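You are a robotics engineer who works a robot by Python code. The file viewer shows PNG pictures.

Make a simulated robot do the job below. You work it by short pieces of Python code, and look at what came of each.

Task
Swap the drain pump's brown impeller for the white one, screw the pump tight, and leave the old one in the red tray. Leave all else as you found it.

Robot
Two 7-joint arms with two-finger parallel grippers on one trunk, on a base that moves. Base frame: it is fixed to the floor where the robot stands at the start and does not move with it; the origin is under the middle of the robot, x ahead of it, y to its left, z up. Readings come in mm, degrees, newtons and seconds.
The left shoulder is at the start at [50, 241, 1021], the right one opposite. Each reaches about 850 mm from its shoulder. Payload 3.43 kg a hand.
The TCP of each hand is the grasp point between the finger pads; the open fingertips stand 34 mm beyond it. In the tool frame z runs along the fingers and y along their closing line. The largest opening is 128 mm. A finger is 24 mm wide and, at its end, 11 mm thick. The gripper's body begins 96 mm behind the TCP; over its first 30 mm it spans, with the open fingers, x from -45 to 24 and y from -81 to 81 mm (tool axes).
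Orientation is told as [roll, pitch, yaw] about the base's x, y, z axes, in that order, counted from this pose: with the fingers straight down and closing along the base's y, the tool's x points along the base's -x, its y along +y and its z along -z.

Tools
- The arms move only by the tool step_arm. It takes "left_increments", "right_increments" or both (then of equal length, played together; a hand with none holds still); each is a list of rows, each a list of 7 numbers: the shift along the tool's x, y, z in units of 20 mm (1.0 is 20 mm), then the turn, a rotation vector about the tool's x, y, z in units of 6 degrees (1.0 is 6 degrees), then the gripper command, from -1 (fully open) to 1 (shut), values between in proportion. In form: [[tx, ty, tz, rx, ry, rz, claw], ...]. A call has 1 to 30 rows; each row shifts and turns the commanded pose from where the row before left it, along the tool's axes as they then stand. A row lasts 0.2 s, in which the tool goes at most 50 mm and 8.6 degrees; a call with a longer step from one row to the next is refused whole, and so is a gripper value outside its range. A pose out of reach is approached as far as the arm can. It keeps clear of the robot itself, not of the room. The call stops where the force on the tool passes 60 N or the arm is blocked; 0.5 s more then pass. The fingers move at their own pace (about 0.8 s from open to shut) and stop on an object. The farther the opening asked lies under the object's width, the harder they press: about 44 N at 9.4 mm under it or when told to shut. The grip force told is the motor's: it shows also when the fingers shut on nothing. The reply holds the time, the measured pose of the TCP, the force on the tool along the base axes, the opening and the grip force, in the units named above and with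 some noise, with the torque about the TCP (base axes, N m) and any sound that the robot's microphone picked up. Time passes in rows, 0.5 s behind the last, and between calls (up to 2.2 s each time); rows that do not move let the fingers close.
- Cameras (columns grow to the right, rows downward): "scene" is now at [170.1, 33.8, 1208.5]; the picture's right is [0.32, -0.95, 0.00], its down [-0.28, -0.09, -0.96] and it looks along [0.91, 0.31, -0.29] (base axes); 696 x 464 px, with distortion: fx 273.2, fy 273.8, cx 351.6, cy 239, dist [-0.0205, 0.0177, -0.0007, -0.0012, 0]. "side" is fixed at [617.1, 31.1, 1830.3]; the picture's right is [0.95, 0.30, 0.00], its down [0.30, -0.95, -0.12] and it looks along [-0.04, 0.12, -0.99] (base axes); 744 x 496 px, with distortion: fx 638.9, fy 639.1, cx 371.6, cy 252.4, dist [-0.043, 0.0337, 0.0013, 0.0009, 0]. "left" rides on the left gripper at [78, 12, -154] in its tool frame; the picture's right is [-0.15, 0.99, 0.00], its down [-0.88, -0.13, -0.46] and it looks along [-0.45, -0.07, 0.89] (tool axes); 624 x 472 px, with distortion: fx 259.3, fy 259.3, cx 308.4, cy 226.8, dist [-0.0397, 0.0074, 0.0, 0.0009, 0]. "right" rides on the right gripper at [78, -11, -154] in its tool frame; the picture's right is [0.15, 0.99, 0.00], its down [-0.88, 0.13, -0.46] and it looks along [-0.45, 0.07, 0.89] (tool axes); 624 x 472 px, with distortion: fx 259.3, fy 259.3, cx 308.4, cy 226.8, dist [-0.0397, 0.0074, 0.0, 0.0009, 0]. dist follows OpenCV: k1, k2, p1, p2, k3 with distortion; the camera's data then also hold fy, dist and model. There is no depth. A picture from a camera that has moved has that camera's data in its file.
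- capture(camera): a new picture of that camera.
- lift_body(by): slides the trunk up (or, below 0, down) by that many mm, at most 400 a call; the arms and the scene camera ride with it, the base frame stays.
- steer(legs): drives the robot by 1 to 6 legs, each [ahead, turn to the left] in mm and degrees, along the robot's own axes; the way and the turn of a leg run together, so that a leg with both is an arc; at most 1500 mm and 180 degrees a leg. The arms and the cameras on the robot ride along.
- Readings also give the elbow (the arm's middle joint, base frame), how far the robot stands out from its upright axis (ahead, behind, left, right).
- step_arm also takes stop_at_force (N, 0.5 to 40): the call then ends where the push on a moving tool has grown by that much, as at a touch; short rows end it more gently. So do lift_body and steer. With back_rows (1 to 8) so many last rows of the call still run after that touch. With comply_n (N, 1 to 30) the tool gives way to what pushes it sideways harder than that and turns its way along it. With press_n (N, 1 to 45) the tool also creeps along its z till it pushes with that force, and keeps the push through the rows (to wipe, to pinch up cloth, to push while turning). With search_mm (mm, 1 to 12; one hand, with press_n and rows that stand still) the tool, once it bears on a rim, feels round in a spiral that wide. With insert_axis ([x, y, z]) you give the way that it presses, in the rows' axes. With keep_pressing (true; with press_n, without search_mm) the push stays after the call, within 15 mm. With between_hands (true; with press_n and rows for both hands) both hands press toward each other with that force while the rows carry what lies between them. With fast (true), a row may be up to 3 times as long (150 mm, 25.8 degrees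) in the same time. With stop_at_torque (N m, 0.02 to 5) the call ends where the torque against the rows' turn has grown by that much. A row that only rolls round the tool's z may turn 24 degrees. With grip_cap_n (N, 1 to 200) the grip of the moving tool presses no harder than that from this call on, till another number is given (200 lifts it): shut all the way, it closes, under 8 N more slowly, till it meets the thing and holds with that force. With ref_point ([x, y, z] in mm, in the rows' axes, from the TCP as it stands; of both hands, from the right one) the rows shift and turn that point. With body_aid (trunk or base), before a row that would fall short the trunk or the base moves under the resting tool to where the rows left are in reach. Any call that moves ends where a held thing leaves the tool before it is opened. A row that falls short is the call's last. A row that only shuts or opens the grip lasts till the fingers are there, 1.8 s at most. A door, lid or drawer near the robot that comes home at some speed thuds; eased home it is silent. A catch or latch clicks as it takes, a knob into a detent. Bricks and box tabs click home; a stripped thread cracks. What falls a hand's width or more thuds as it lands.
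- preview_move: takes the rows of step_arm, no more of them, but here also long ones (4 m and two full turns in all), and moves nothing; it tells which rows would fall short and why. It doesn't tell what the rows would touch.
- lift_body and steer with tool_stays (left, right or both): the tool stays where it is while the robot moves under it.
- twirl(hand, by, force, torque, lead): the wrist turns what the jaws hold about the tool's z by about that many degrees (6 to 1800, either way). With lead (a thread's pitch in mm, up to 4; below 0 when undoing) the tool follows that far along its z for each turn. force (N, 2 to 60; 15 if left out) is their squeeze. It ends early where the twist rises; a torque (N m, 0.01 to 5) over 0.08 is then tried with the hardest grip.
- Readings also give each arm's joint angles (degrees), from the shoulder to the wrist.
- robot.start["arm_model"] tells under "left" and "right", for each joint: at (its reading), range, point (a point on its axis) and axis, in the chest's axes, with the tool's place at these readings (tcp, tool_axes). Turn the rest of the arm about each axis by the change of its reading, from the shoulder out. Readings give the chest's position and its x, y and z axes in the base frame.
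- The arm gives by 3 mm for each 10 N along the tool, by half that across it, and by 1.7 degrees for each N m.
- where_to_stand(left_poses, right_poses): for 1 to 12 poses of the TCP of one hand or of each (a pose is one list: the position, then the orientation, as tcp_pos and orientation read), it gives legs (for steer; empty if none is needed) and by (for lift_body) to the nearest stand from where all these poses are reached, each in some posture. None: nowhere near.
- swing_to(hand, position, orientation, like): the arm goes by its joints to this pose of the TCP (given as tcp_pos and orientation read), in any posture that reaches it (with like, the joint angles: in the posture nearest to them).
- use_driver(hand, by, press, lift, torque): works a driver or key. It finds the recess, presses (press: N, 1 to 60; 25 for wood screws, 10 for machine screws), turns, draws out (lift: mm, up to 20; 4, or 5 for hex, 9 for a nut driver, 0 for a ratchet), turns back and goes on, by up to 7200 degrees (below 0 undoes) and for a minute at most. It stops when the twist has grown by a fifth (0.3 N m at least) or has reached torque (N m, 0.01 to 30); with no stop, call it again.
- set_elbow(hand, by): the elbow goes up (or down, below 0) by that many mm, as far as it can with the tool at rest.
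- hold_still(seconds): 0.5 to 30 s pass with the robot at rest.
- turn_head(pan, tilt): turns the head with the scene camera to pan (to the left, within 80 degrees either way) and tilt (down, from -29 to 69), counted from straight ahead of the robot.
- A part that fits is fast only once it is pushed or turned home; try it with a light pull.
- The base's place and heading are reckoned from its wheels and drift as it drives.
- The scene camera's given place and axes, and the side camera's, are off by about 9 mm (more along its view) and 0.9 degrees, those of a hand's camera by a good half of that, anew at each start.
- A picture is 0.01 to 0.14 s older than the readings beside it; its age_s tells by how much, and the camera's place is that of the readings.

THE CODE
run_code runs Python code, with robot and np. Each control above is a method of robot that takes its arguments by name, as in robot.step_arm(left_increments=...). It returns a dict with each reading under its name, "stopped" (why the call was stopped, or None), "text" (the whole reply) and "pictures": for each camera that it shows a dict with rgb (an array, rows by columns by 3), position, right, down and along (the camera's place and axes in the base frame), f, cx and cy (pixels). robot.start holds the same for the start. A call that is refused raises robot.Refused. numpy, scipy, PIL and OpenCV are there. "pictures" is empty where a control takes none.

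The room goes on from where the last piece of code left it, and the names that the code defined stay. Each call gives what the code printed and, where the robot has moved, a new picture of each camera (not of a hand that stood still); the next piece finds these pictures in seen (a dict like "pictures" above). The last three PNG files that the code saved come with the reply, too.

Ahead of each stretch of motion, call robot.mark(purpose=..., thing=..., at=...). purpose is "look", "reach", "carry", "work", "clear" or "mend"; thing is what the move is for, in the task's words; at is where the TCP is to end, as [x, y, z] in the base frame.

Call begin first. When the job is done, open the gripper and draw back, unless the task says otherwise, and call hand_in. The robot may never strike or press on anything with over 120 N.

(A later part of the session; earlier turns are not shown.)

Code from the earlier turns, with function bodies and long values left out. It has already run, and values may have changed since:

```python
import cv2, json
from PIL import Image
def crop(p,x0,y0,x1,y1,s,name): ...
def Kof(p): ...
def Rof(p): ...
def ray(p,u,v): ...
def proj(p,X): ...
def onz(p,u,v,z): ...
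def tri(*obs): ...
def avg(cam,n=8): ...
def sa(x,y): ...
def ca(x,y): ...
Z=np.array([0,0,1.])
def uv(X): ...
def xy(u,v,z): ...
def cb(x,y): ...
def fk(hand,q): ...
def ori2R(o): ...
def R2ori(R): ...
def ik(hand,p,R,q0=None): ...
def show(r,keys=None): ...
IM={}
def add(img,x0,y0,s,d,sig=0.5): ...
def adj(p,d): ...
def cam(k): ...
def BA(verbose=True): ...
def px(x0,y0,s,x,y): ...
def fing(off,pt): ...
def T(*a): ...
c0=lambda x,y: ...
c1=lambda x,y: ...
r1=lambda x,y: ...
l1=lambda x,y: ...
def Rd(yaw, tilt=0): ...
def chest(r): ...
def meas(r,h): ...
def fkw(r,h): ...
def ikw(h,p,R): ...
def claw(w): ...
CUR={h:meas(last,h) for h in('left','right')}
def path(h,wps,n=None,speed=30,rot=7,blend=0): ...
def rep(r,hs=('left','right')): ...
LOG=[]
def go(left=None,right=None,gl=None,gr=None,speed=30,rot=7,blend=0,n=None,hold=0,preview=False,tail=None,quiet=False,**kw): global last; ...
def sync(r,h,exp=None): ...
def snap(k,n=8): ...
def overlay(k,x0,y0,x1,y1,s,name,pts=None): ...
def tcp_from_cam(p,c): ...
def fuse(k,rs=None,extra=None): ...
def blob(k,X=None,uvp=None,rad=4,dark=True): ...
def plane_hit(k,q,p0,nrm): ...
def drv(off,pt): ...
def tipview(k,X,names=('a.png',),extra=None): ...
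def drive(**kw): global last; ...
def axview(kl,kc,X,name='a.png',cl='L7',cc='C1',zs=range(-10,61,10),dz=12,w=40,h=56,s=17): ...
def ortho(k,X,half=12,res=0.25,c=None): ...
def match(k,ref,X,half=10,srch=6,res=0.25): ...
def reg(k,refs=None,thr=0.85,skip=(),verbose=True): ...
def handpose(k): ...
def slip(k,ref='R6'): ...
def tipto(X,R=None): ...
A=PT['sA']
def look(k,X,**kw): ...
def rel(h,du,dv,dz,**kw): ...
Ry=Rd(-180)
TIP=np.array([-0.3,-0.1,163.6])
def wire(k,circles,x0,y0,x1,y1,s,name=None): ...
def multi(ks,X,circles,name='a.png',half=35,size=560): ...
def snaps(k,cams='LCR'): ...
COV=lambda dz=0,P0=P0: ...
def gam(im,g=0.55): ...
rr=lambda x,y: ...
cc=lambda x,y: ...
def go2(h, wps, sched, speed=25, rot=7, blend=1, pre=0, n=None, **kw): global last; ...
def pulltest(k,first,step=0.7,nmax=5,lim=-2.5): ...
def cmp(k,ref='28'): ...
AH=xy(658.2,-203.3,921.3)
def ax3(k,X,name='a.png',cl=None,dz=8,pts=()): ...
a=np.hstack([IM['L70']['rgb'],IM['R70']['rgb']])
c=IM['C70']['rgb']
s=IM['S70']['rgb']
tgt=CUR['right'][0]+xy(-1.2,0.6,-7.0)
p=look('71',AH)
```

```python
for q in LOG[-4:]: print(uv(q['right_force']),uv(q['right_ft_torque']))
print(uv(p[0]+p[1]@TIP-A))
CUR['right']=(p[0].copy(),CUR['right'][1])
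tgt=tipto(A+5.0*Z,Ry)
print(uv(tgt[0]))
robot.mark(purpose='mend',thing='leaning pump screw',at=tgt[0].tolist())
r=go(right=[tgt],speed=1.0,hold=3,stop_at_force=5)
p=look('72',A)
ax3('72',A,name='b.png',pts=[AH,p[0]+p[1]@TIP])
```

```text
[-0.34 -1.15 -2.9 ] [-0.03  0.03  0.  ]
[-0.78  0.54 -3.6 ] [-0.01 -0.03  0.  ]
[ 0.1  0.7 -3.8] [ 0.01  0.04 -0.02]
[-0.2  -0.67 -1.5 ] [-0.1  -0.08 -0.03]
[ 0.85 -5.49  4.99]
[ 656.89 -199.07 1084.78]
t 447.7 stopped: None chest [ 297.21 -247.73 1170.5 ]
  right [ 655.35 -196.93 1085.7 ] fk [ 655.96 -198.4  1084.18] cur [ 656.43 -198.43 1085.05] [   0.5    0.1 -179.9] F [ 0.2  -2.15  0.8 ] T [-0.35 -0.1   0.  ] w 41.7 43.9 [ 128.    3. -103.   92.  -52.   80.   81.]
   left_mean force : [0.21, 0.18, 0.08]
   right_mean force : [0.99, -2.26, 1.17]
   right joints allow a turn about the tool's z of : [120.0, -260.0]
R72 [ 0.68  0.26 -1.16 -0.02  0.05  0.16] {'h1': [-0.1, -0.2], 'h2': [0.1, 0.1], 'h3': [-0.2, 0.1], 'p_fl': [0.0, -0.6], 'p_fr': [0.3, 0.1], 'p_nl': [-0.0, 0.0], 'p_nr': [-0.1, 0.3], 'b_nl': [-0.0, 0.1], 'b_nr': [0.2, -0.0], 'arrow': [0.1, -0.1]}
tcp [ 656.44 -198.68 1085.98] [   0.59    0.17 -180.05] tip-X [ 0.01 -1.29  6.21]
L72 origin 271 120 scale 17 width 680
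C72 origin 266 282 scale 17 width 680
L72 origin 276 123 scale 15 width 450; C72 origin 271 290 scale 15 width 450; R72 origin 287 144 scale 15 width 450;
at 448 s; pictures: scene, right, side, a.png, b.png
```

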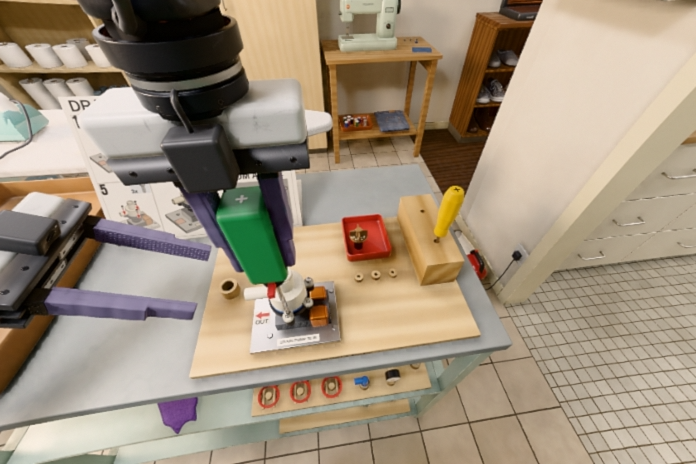

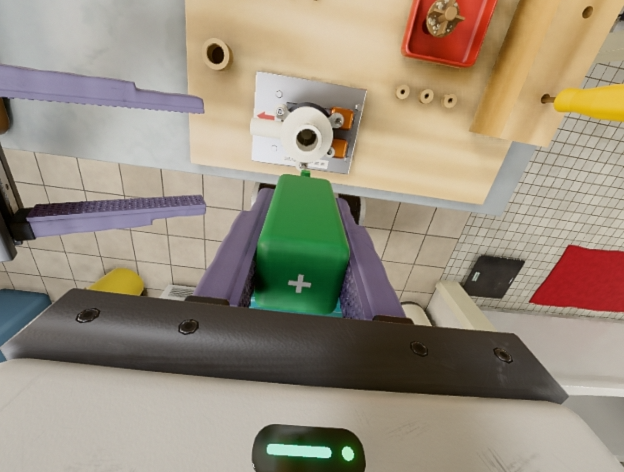

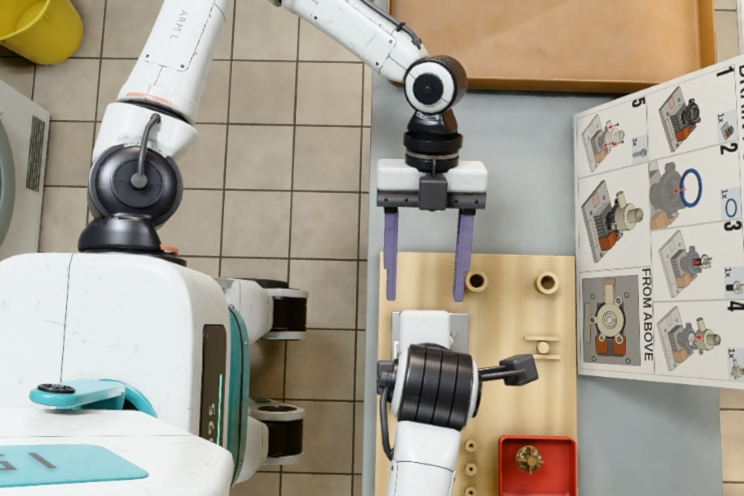

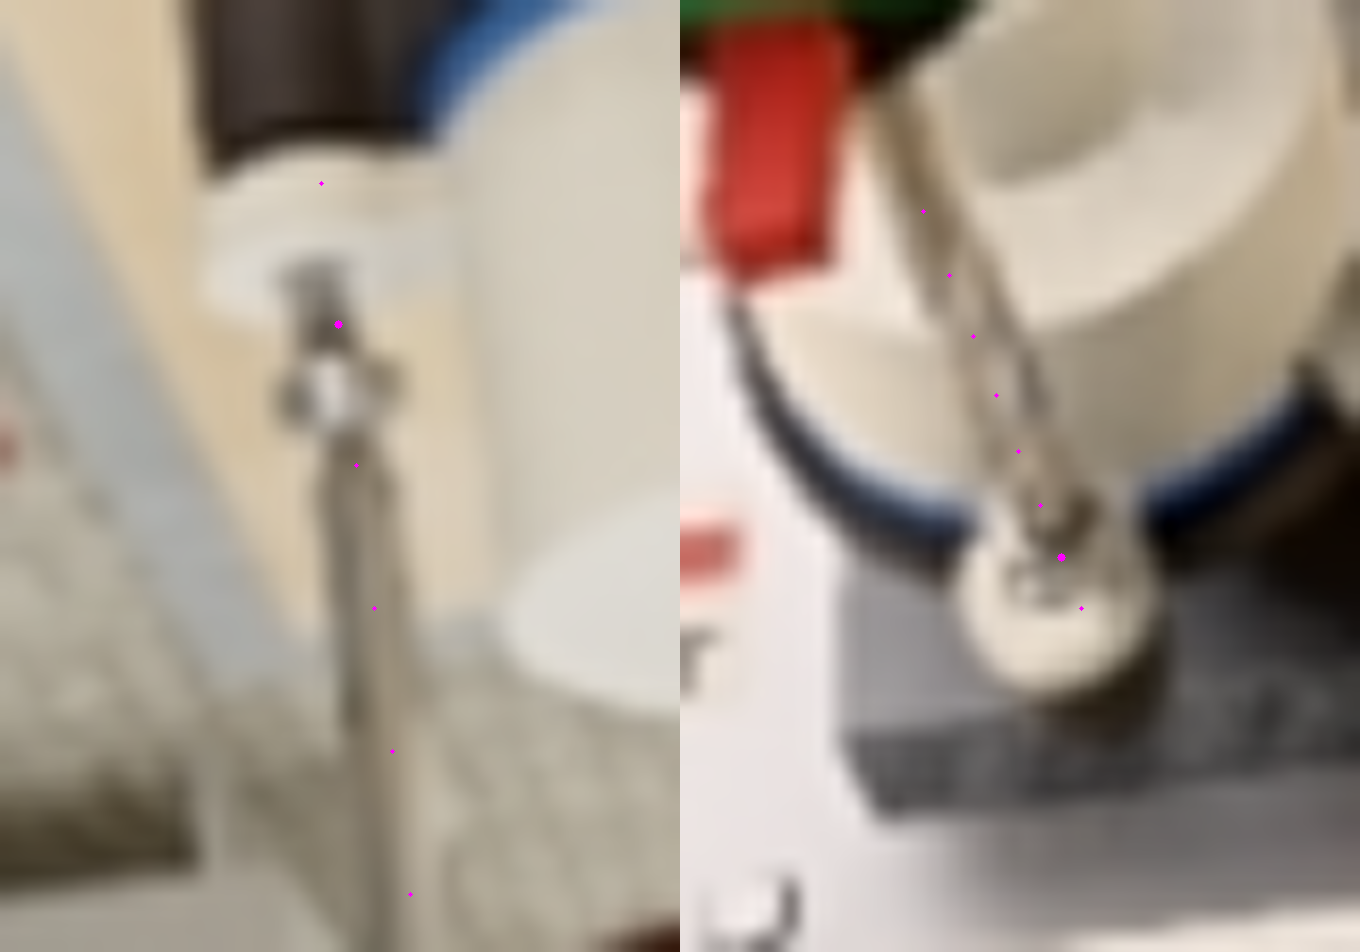

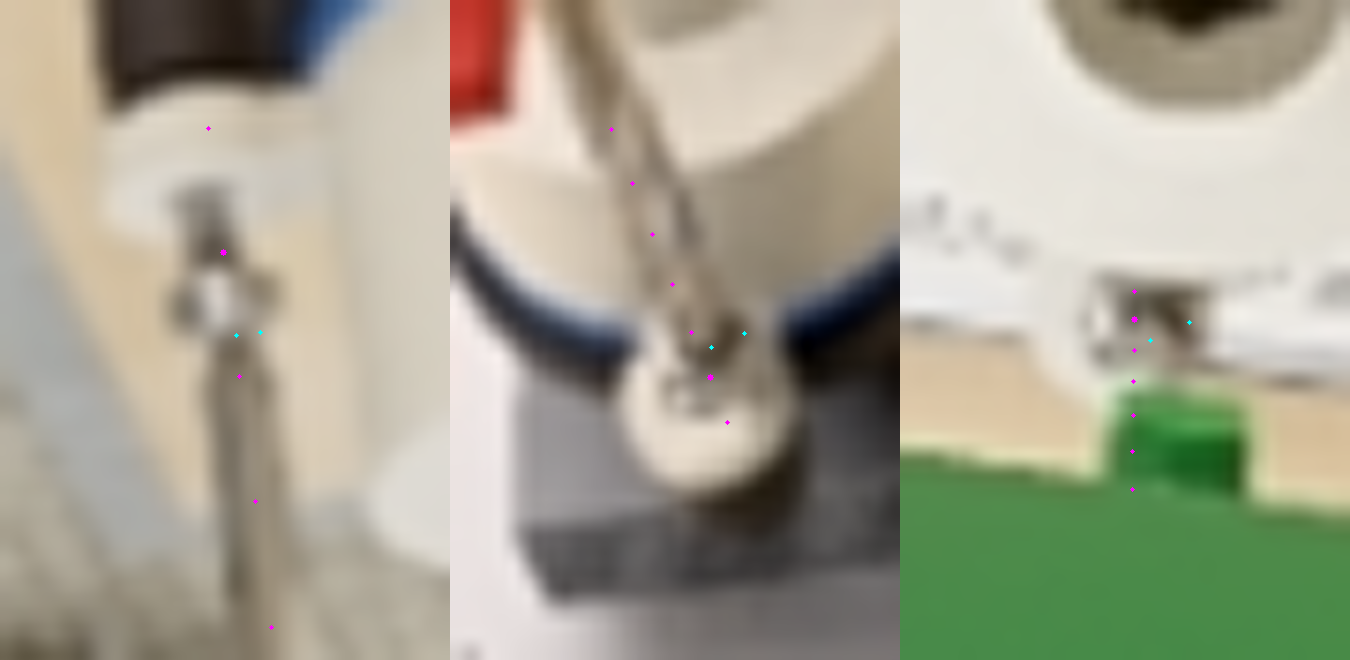

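```python
ks=[k for k in IM if k[0]=='L' and np.linalg.norm(np.array(IM[k]['position'])-np.array(IM['L72']['position']))<8]
print(ks)
sel=ks[:10]+ks[-6:]
ims=[]
for k in sel:
    im=IM[k]['rgb'][122:160,278:304][::-1,::-1]
    im=cv2.resize(im,None,fx=9,fy=9,interpolation=cv2.INTER_CUBIC).copy()
    cv2.putText(im,k,(3,15),0,0.5,(255,0,0),1); ims.append(im)
Image.fromarray(np.vstack([np.hstack(ims[:8]),np.hstack(ims[8:16])])).save('a.png')
```

```text
['L7', 'L8', 'L9', 'L10', 'L11', 'L12', 'L13', 'L14', 'L15', 'L16', 'L17', 'L18', 'L19', 'L20', 'L21', 'L22', 'L23', 'L24', 'L25', 'L69', 'L70', 'L71', 'L72']
at 448 s; pictures: a.png
```

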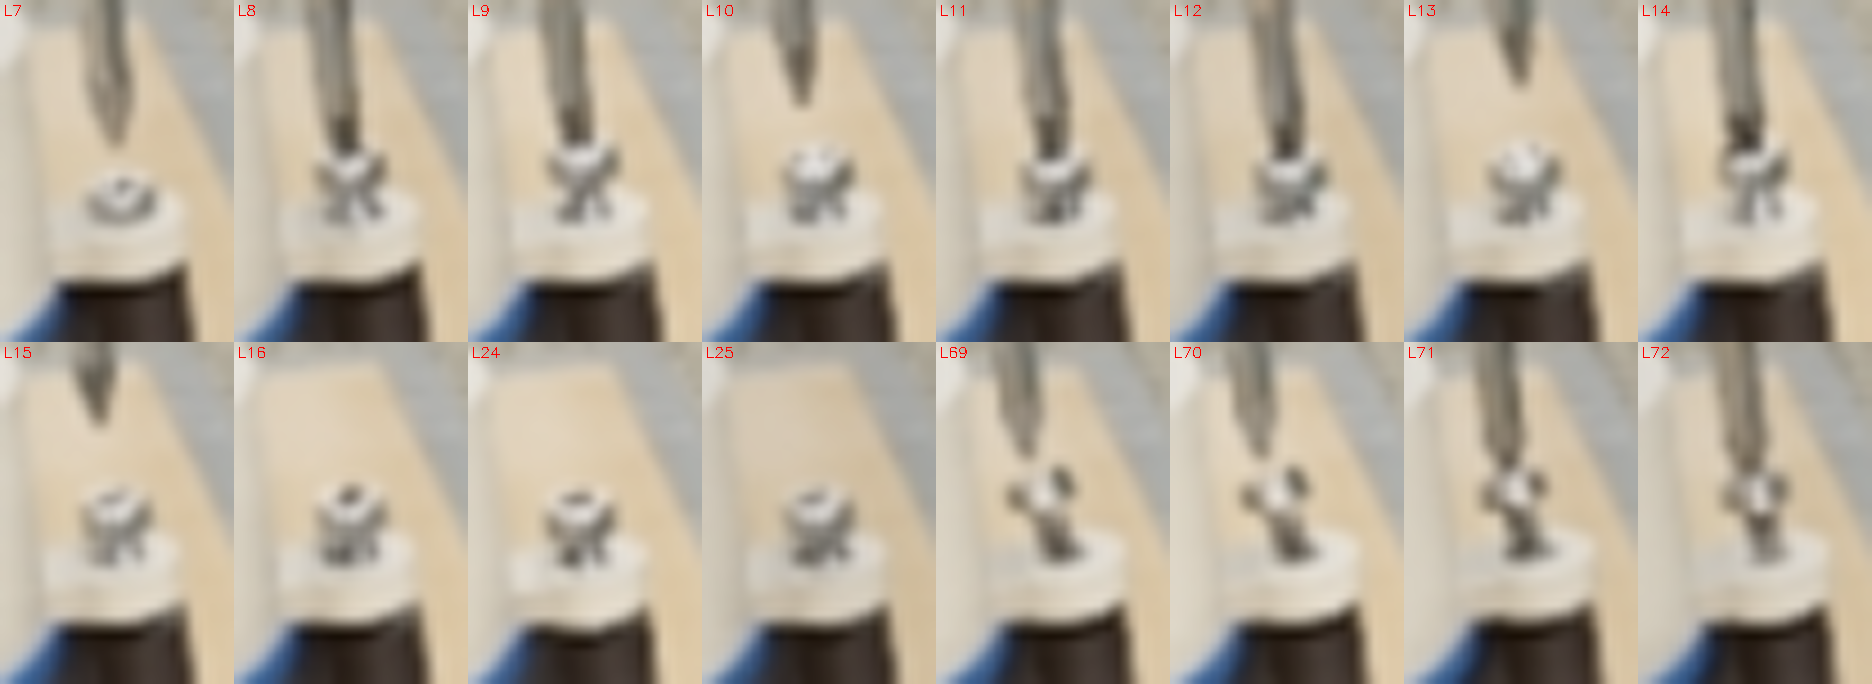

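```python
robot.mark(purpose='mend',thing='leaning pump screw',at=(CUR['right'][0]+xy(-1.2,1.2,0.6)).tolist())
r=rel('right',-1.2,1.2,0.6,speed=0.6,hold=3)
p=look('73',A)
ax3('73',A,name='b.png',pts=[p[0]+p[1]@TIP])
def mont(sel,box=(278,122,304,160),s=9,name='a.png',flip=True):
    ims=[]
    for k in sel:
        im=IM[k]['rgb'][box[1]:box[3],box[0]:box[2]]
        if flip: im=im[::-1,::-1]
        im=cv2.resize(np.ascontiguousarray(im),None,fx=s,fy=s,interpolation=cv2.INTER_CUBIC).copy()
        cv2.putText(im,k,(3,15),0,0.5,(255,0,0),1); ims.append(im)
    Image.fromarray(np.hstack(ims)).save(name)
mont(['L7','L11','L25','L71','L72','L73'],s=11)
```

```text
t 449.2 stopped: None chest [ 297.24 -247.64 1170.5 ]
  right [ 654.85 -196.16 1085.6 ] fk [ 655.46 -196.85 1084.61] cur [ 655.11 -196.91 1085.64] [   0.4    0.1 -179.9] F [ 0.51 -1.09  1.2 ] T [-0.31 -0.07  0.  ] w 41.7 44.1 [ 128.    2. -103.   92.  -51.   80.   81.]
   left_mean force : [-0.06, -0.14, 0.32]
   right_mean force : [0.97, -1.77, 0.91]
   right joints allow a turn about the tool's z of : [120.0, -260.0]
R73 [ 0.6   0.25 -1.34  0.    0.05  0.14] {'h1': [0.1, -0.0], 'h2': [0.1, 0.2], 'h3': [-0.1, -0.0], 'p_fl': [-0.0, -0.4], 'p_fr': [0.1, -0.1], 'p_nl': [0.4, 0.1], 'p_nr': [-0.3, 0.1], 'b_nl': [-0.2, -0.0], 'b_nr': [0.1, 0.0], 'arrow': [0.0, 0.0]}
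tcp [ 655.59 -197.73 1086.45] [   0.49    0.14 -180.02] tip-X [-0.9  -0.05  6.68]
L73 origin 271 120 scale 17 width 680
C73 origin 266 282 scale 17 width 680
L73 origin 276 123 scale 15 width 450; C73 origin 271 290 scale 15 width 450; R73 origin 288 143 scale 15 width 450;
at 449 s; pictures: scene, side, b.png, a.png
```

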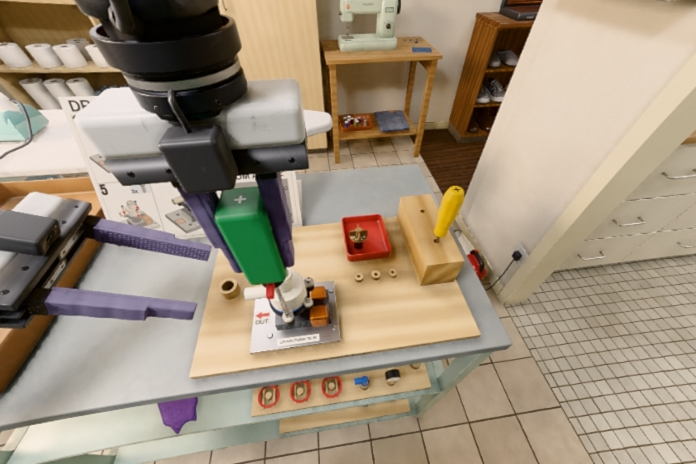

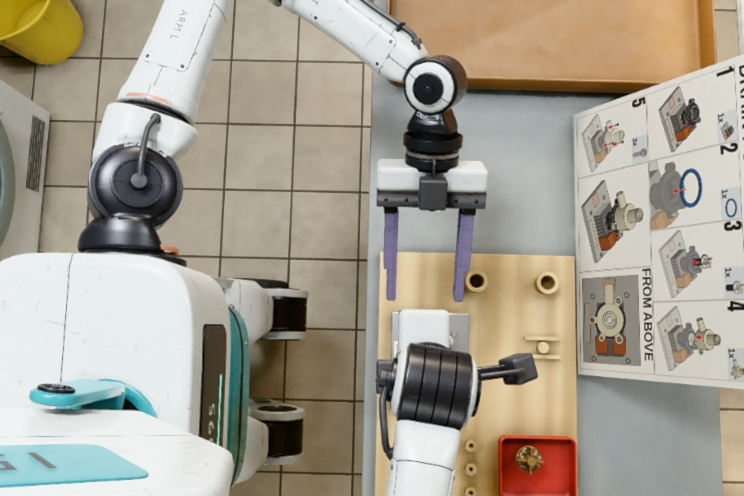

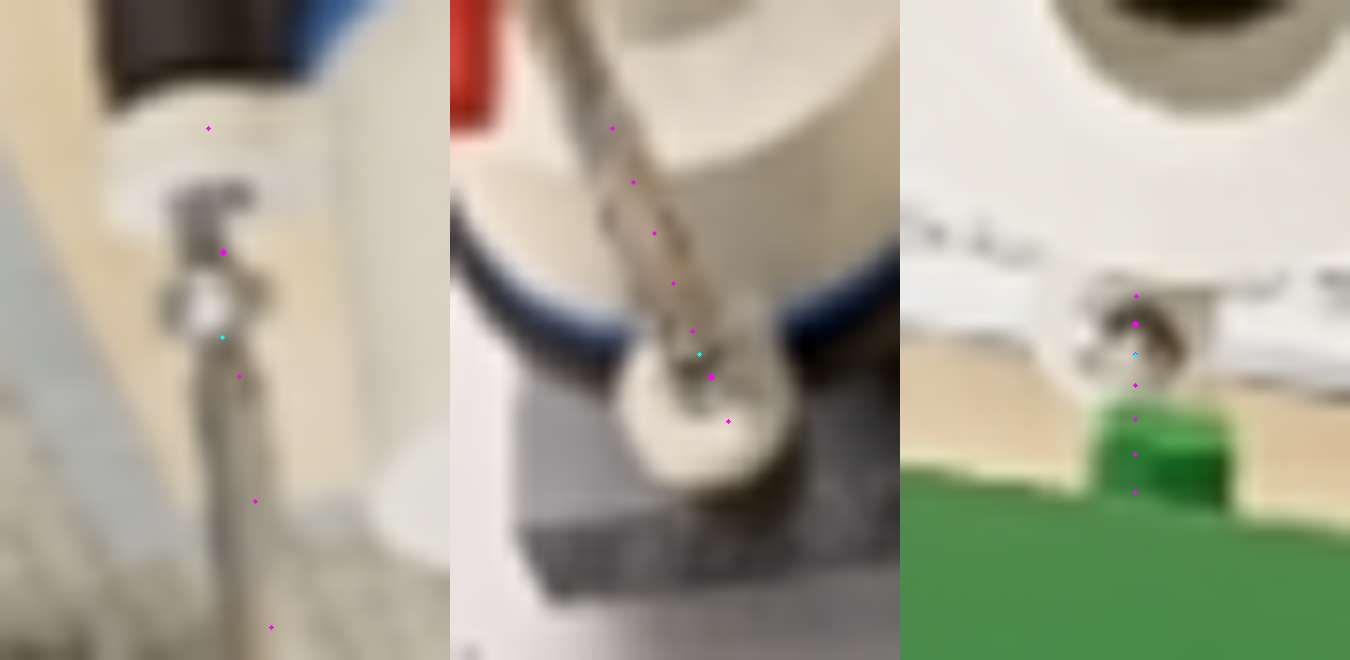

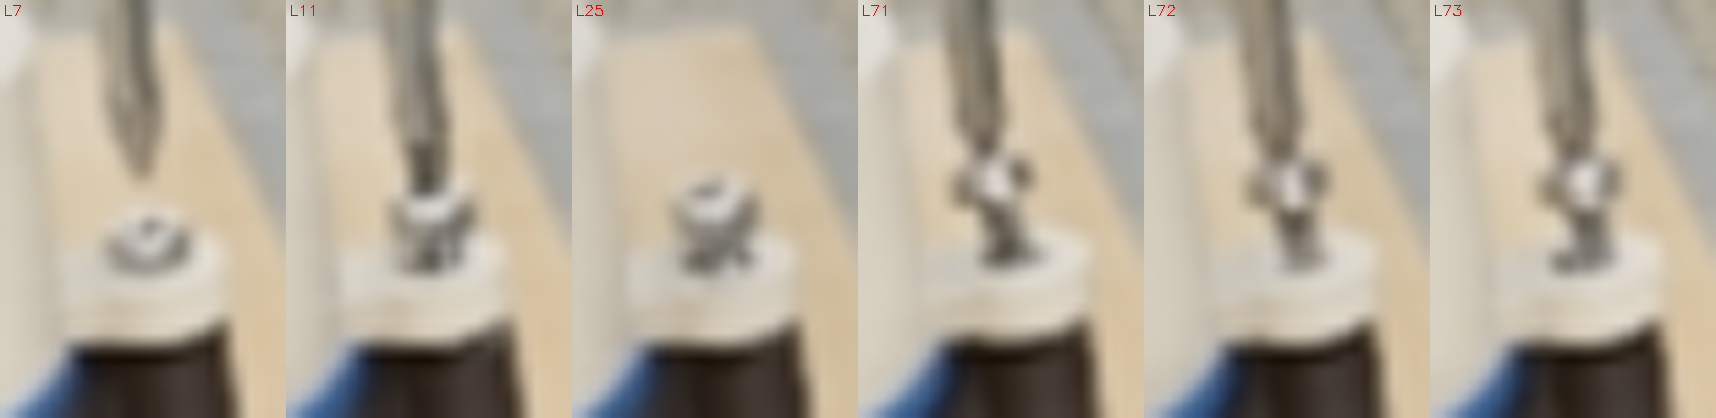

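```python
robot.mark(purpose='mend',thing='leaning pump screw',at=(CUR['right'][0]+xy(-1.0,2.4,0)).tolist())
r=rel('right',-1.0,2.4,0.0,speed=0.7,hold=3)
p=look('74',A)
ax3('74',A,name='b.png',pts=[p[0]+p[1]@TIP])
mont(['L7','L11','L25','L72','L73','L74'],s=11)
```

```text
t 450.9 stopped: None chest [ 297.24 -247.64 1170.5 ]
  right [ 653.06 -194.48 1085.  ] fk [ 653.35 -194.48 1083.4 ] cur [ 653.8  -194.5  1085.45] [  -0.2   -0.1 -179.8] F [-0.2   0.37 -2.1 ] T [-0.06 -0.05 -0.03] w 41.7 44.0 [ 128.    2. -103.   92.  -51.   80.   81.]
   left_mean force : [-0.15, 0.22, -0.11]
   right_mean force : [0.34, -0.42, -1.6]
   right joints allow a turn about the tool's z of : [120.0, -260.0]
R74 [ 0.4   0.42 -1.2  -0.01  0.07  0.17] {'h1': [0.1, -0.1], 'h2': [-0.0, 0.1], 'h3': [0.0, -0.0], 'p_fl': [-0.1, -0.2], 'p_fr': [0.3, -0.1], 'p_nl': [0.0, -0.1], 'p_nr': [-0.2, 0.3], 'b_nl': [0.1, 0.0], 'b_nr': [0.0, 0.1], 'arrow': [-0.1, 0.2]}
tcp [ 653.76 -195.16 1085.25] [   0.01   -0.05 -180.  ] tip-X [-3.26  3.9   5.48]
L74 origin 271 120 scale 17 width 680
C74 origin 266 282 scale 17 width 680
L74 origin 276 123 scale 15 width 450; C74 origin 271 290 scale 15 width 450; R74 origin 291 142 scale 15 width 450;
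at 451 s; pictures: scene, side, b.png, a.png
```

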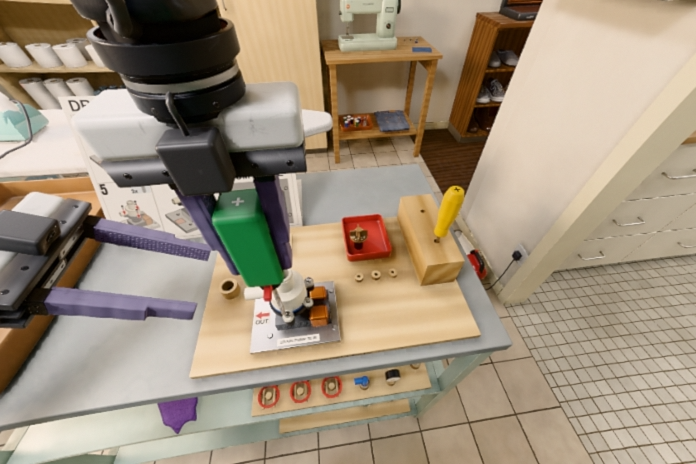

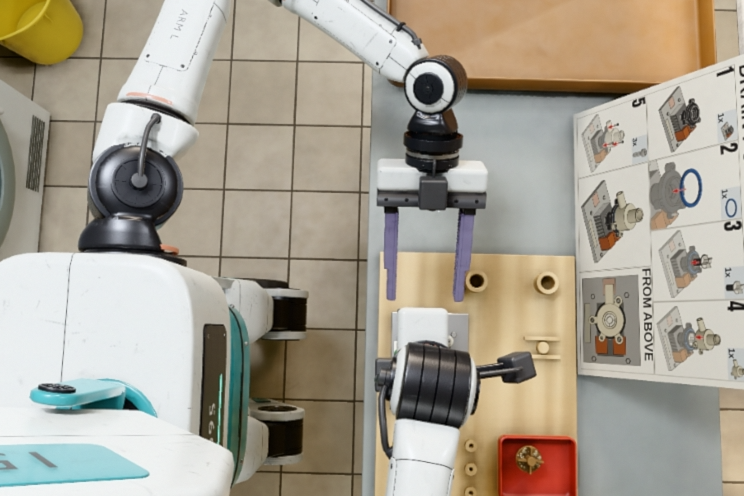

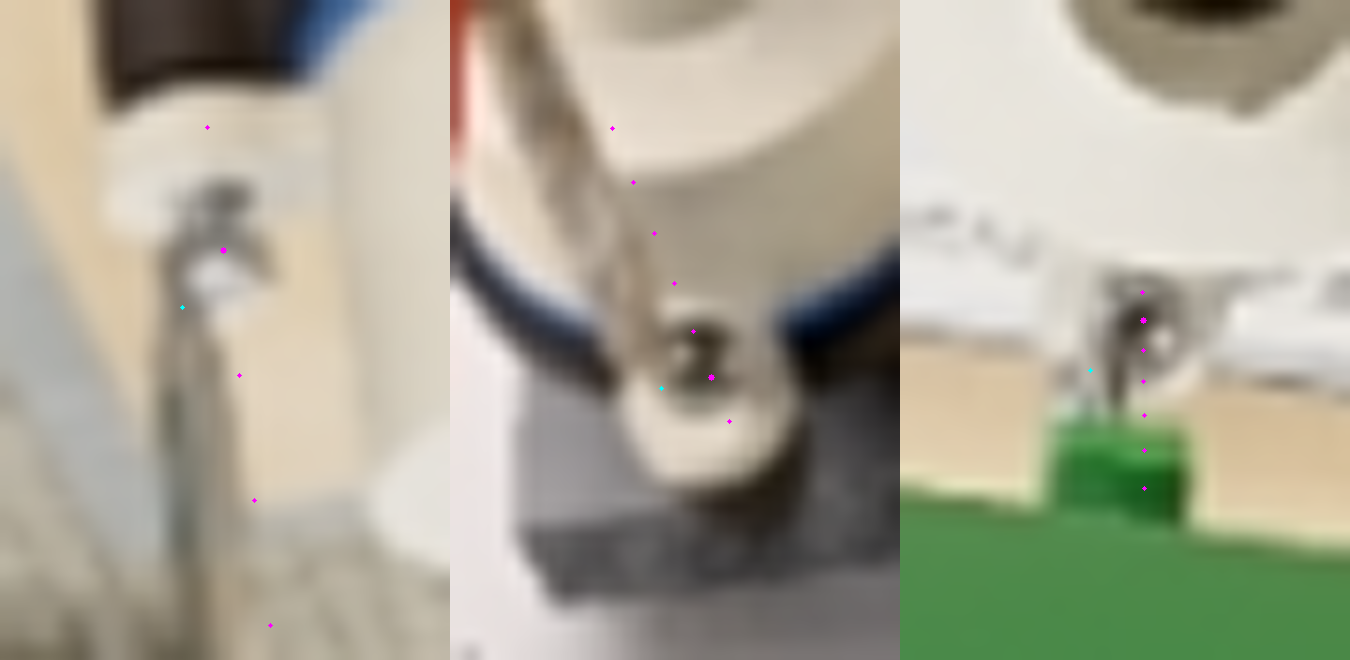

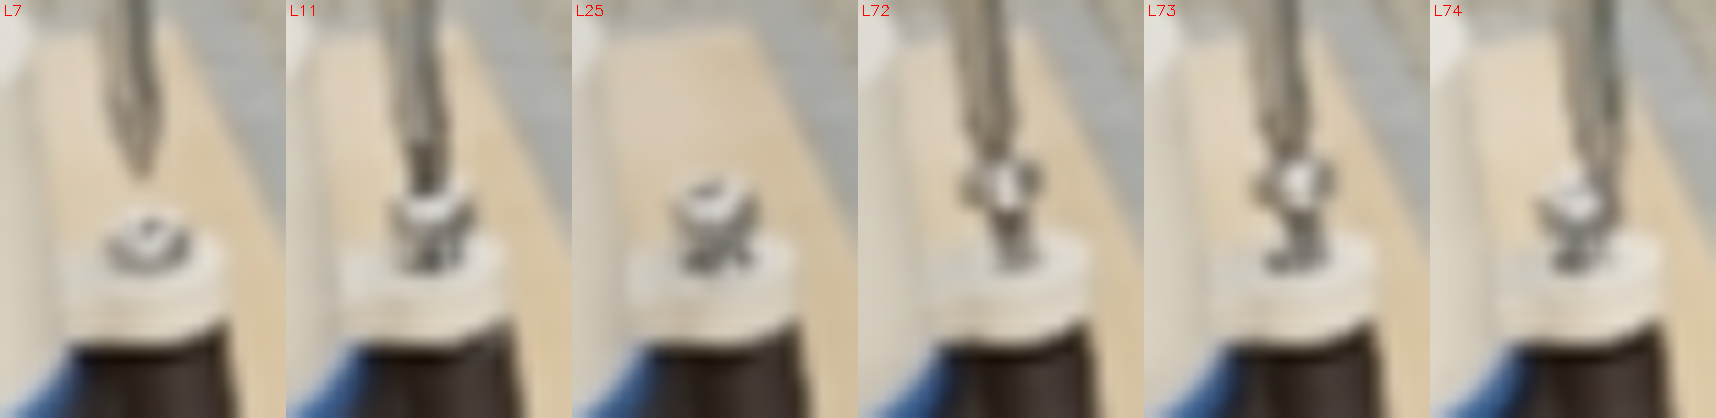

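```python
CUR['right']=(p[0].copy(),CUR['right'][1])
tgt=tipto(A+7.5*Z+xy(0.3,-0.3,0),Ry)
robot.mark(purpose='reach',thing='near pump screw',at=tgt[0].tolist())
r=go(right=[(CUR['right'][0]+xy(0.8,-1,2.5),Ry),tgt],speed=2.0,hold=2)
p=look('75',A)
ax3('75',A,name='b.png',pts=[p[0]+p[1]@TIP])
mont(['L7','L11','L25','L73','L74','L75'],s=11)
```

```text
t 452.4 stopped: None chest [ 297.39 -247.48 1170.5 ]
  right [ 658.79 -197.65 1087.6 ] fk [ 658.14 -198.13 1085.58] cur [ 657.67 -198.86 1087.37] [  -0.2    0.  -179.8] F [ 0.42 -0.33 -2.9 ] T [ 0.   -0.03  0.02] w 41.7 43.8 [ 128.    3. -103.   92.  -52.   80.   81.]
   left_mean force : [0.14, 0.22, 0.2]
   right_mean force : [-0.13, 0.2, -3.25]
   right joints allow a turn about the tool's z of : [120.0, -260.0]
R75 [ 0.84  0.34 -0.68 -0.    0.08  0.22] {'h1': [0.1, 0.1], 'h2': [0.3, -0.0], 'h3': [-0.0, -0.0], 'p_fl': [-0.0, -0.1], 'p_fr': [0.0, 0.2], 'p_nl': [-0.0, -0.0], 'p_nr': [-0.3, -0.0], 'b_nl': [-0.0, 0.1], 'b_nr': [0.0, 0.0], 'arrow': [0.1, -0.1]}
tcp [ 658.84 -198.94 1087.44] [   0.     -0.01 -180.04] tip-X [1.93 0.13 7.66]
L75 origin 271 120 scale 17 width 680
C75 origin 266 282 scale 17 width 680
L75 origin 276 124 scale 15 width 450; C75 origin 271 290 scale 15 width 450; R75 origin 288 145 scale 15 width 450;
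at 452 s; pictures: scene, right, side, b.png, a.png
```

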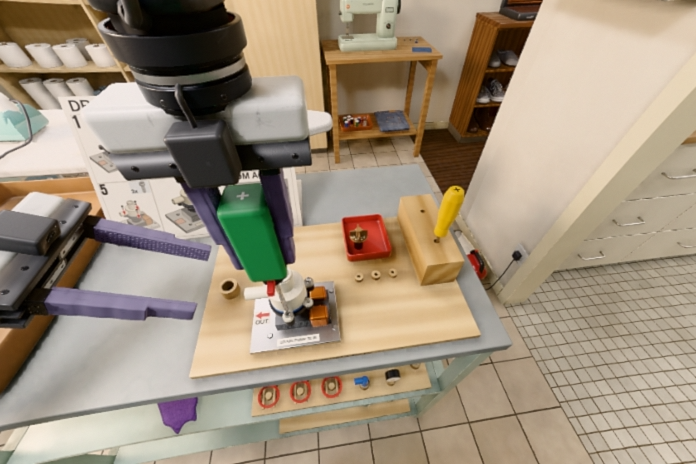

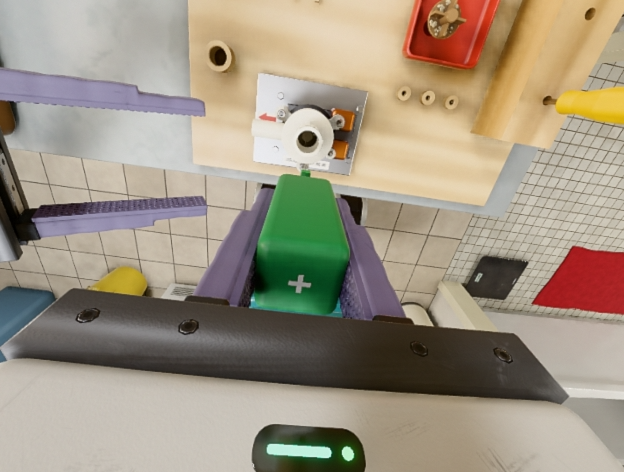

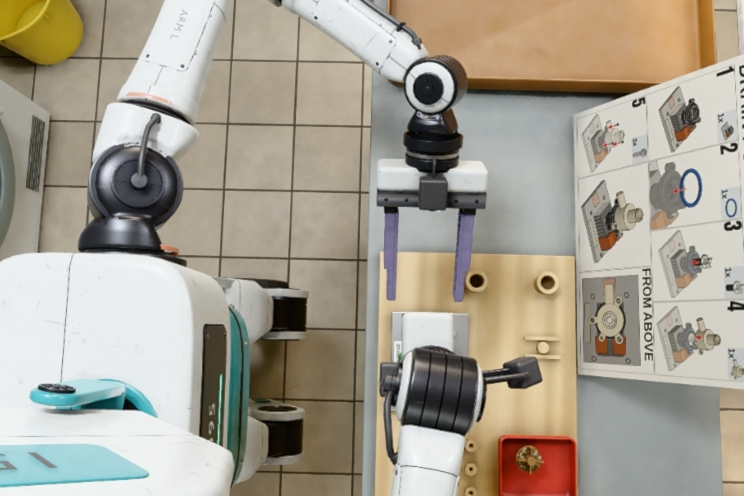

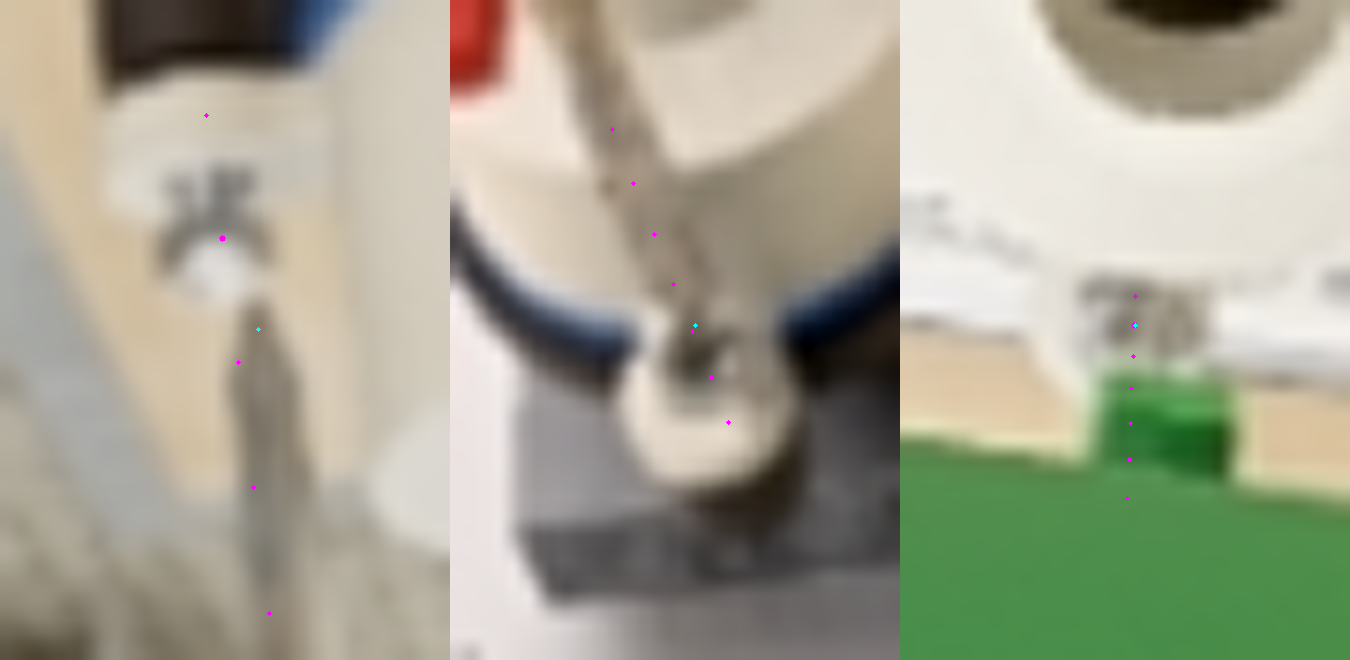

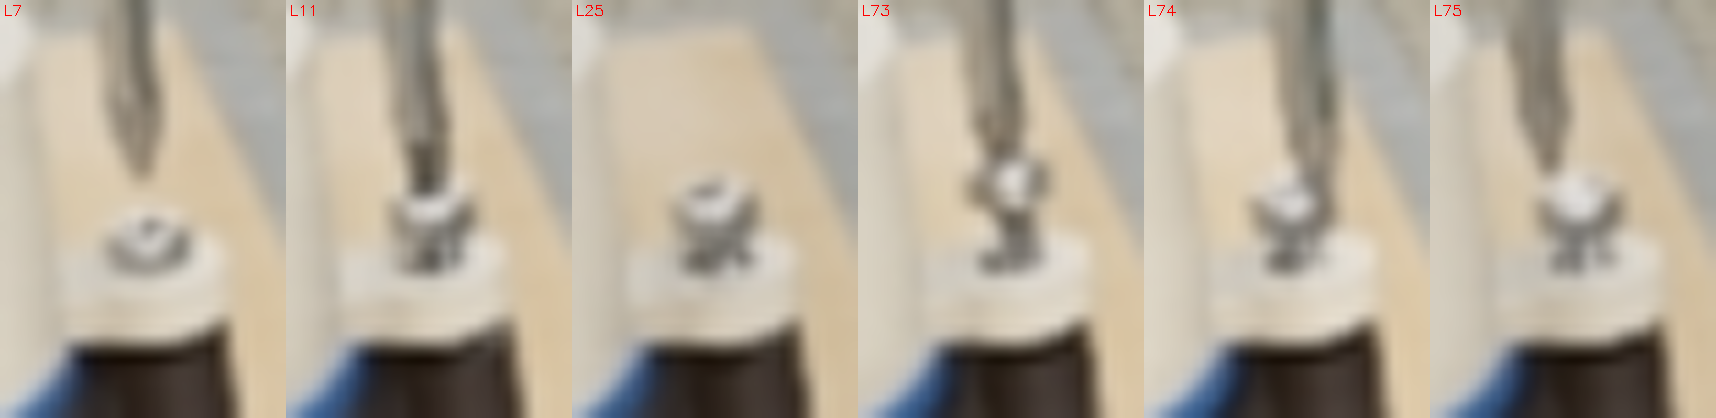

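```python
c=CUR['right'][0]
robot.mark(purpose='reach',thing='near pump screw',at=(c+xy(-1.6,0,-5)).tolist())
r=go(right=[(c+xy(-1.6,0.0,-0.8),None),(c+xy(-1.6,0,-6.5),None)],speed=1.3,hold=3,stop_at_force=3.5)
p=look('76',A)
ax3('76',A,name='b.png',pts=[p[0]+p[1]@TIP])
mont(['L7','L11','L25','L74','L75','L76'],s=11)
```

```text
t 454.2 stopped: stopped in row 6 (right hand): the force on the tool changed by as much as was asked; the commanded pose now lies on the row's line, as far along as the tool got chest [ 297.39 -247.48 1170.5 ]
  right [ 654.78 -197.81 1082.6 ] fk [ 655.36 -198.1  1081.71] cur [ 654.78 -197.81 1082.6 ] [  -0.2    0.  -179.9] F [ 1.02 -0.09 -3.3 ] T [-0.03 -0.1  -0.01] w 41.7 43.9 [ 128.    3. -103.   93.  -52.   80.   81.]
   right joints allow a turn about the tool's z of : [120.0, -260.0]
   stopped in row 6 (right hand) : the force on the tool changed by as much as was asked; the commanded pose now lies on the row's line, as far along as the tool got
R76 [ 0.42  0.06 -1.45 -0.01  0.03  0.17] {'h1': [-0.2, -0.0], 'h2': [0.2, -0.1], 'h3': [-0.1, 0.0], 'p_fl': [0.3, -0.3], 'p_fr': [0.2, -0.1], 'p_nl': [-0.1, 0.1], 'p_nr': [-0.2, 0.1], 'b_nl': [-0.1, 0.1], 'b_nr': [0.1, 0.2], 'arrow': [0.1, 0.0]}
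tcp [ 656.15 -198.9  1083.18] [  -0.01    0.06 -180.03] tip-X [-0.58  0.21  3.41]
L76 origin 271 120 scale 17 width 680
C76 origin 266 282 scale 17 width 680
L76 origin 276 124 scale 15 width 450; C76 origin 271 290 scale 15 width 450; R76 origin 288 144 scale 15 width 450;
at 454 s; pictures: scene, right, side, b.png, a.png
```

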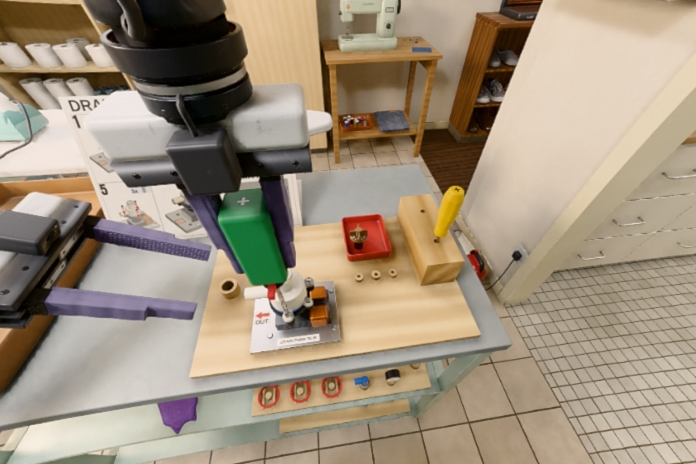

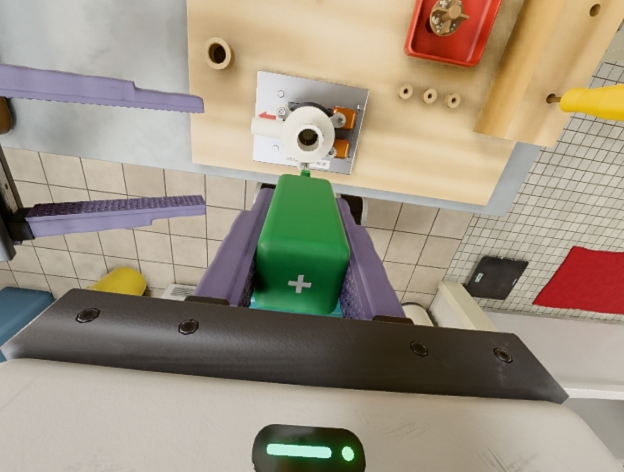

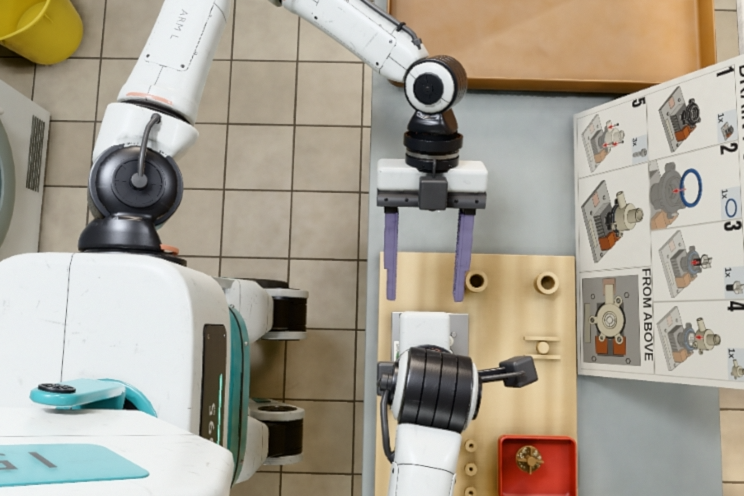

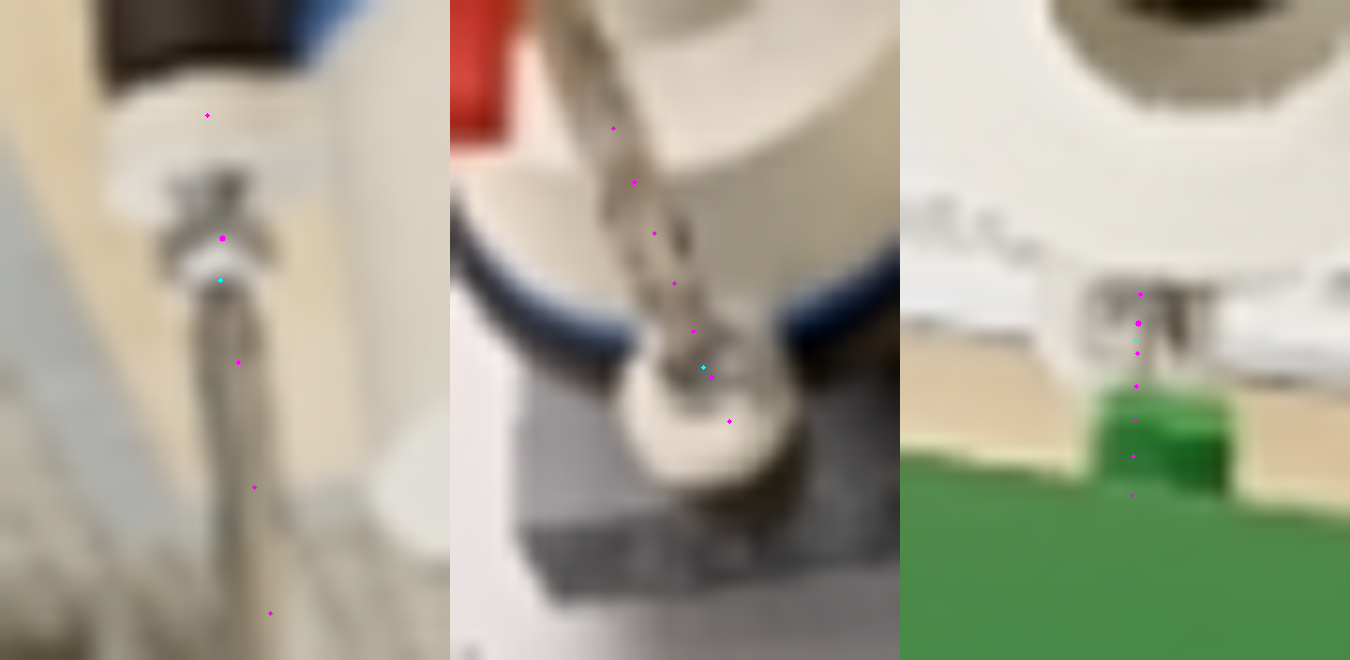

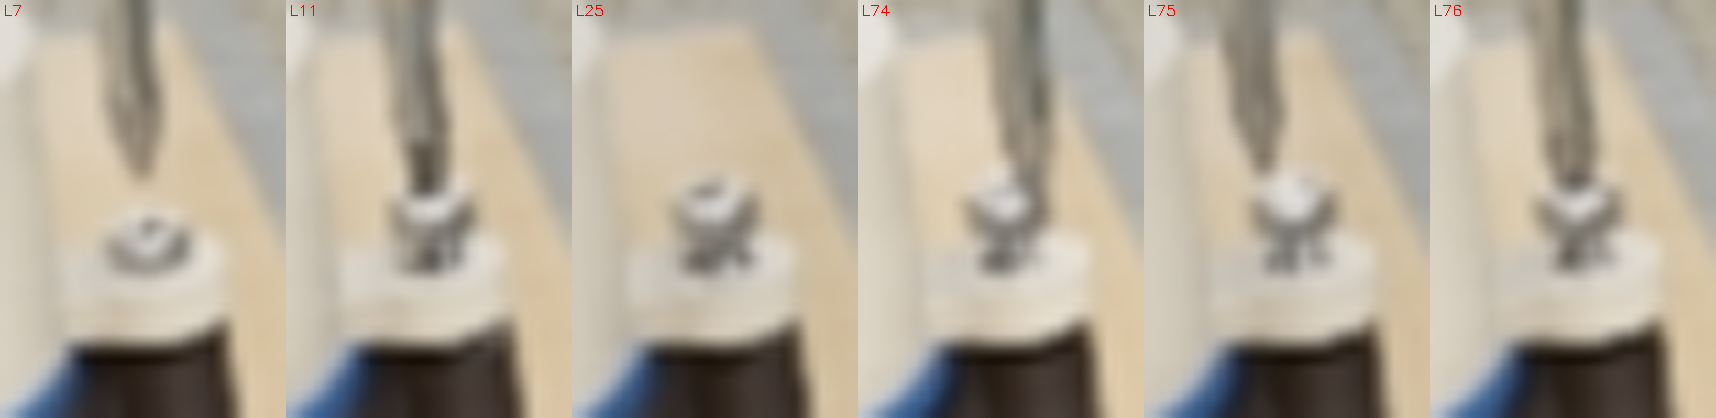

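```python
acc=np.mean([robot.capture(camera='side')['pictures']['side']['rgb'].astype(float) for i in range(6)],0).astype(np.uint8)
im=acc[50:400,570:744]
im=np.rot90(im,1)
Image.fromarray(cv2.resize(np.ascontiguousarray(im),None,fx=5,fy=5,interpolation=cv2.INTER_LANCZOS4)).save('a.png')
print([ (i,q.get('clock'),[ (k,q[k]) for k in q if 'sound' in k or 'heard' in k]) for i,q in enumerate(LOG) if any('sound' in k or 'heard' in k for k in q)])
```

```text
[(6, 24.5, [('heard', 'click')]), (84, 440.5, [('heard', 'click')])]
at 454 s; pictures: a.png
```

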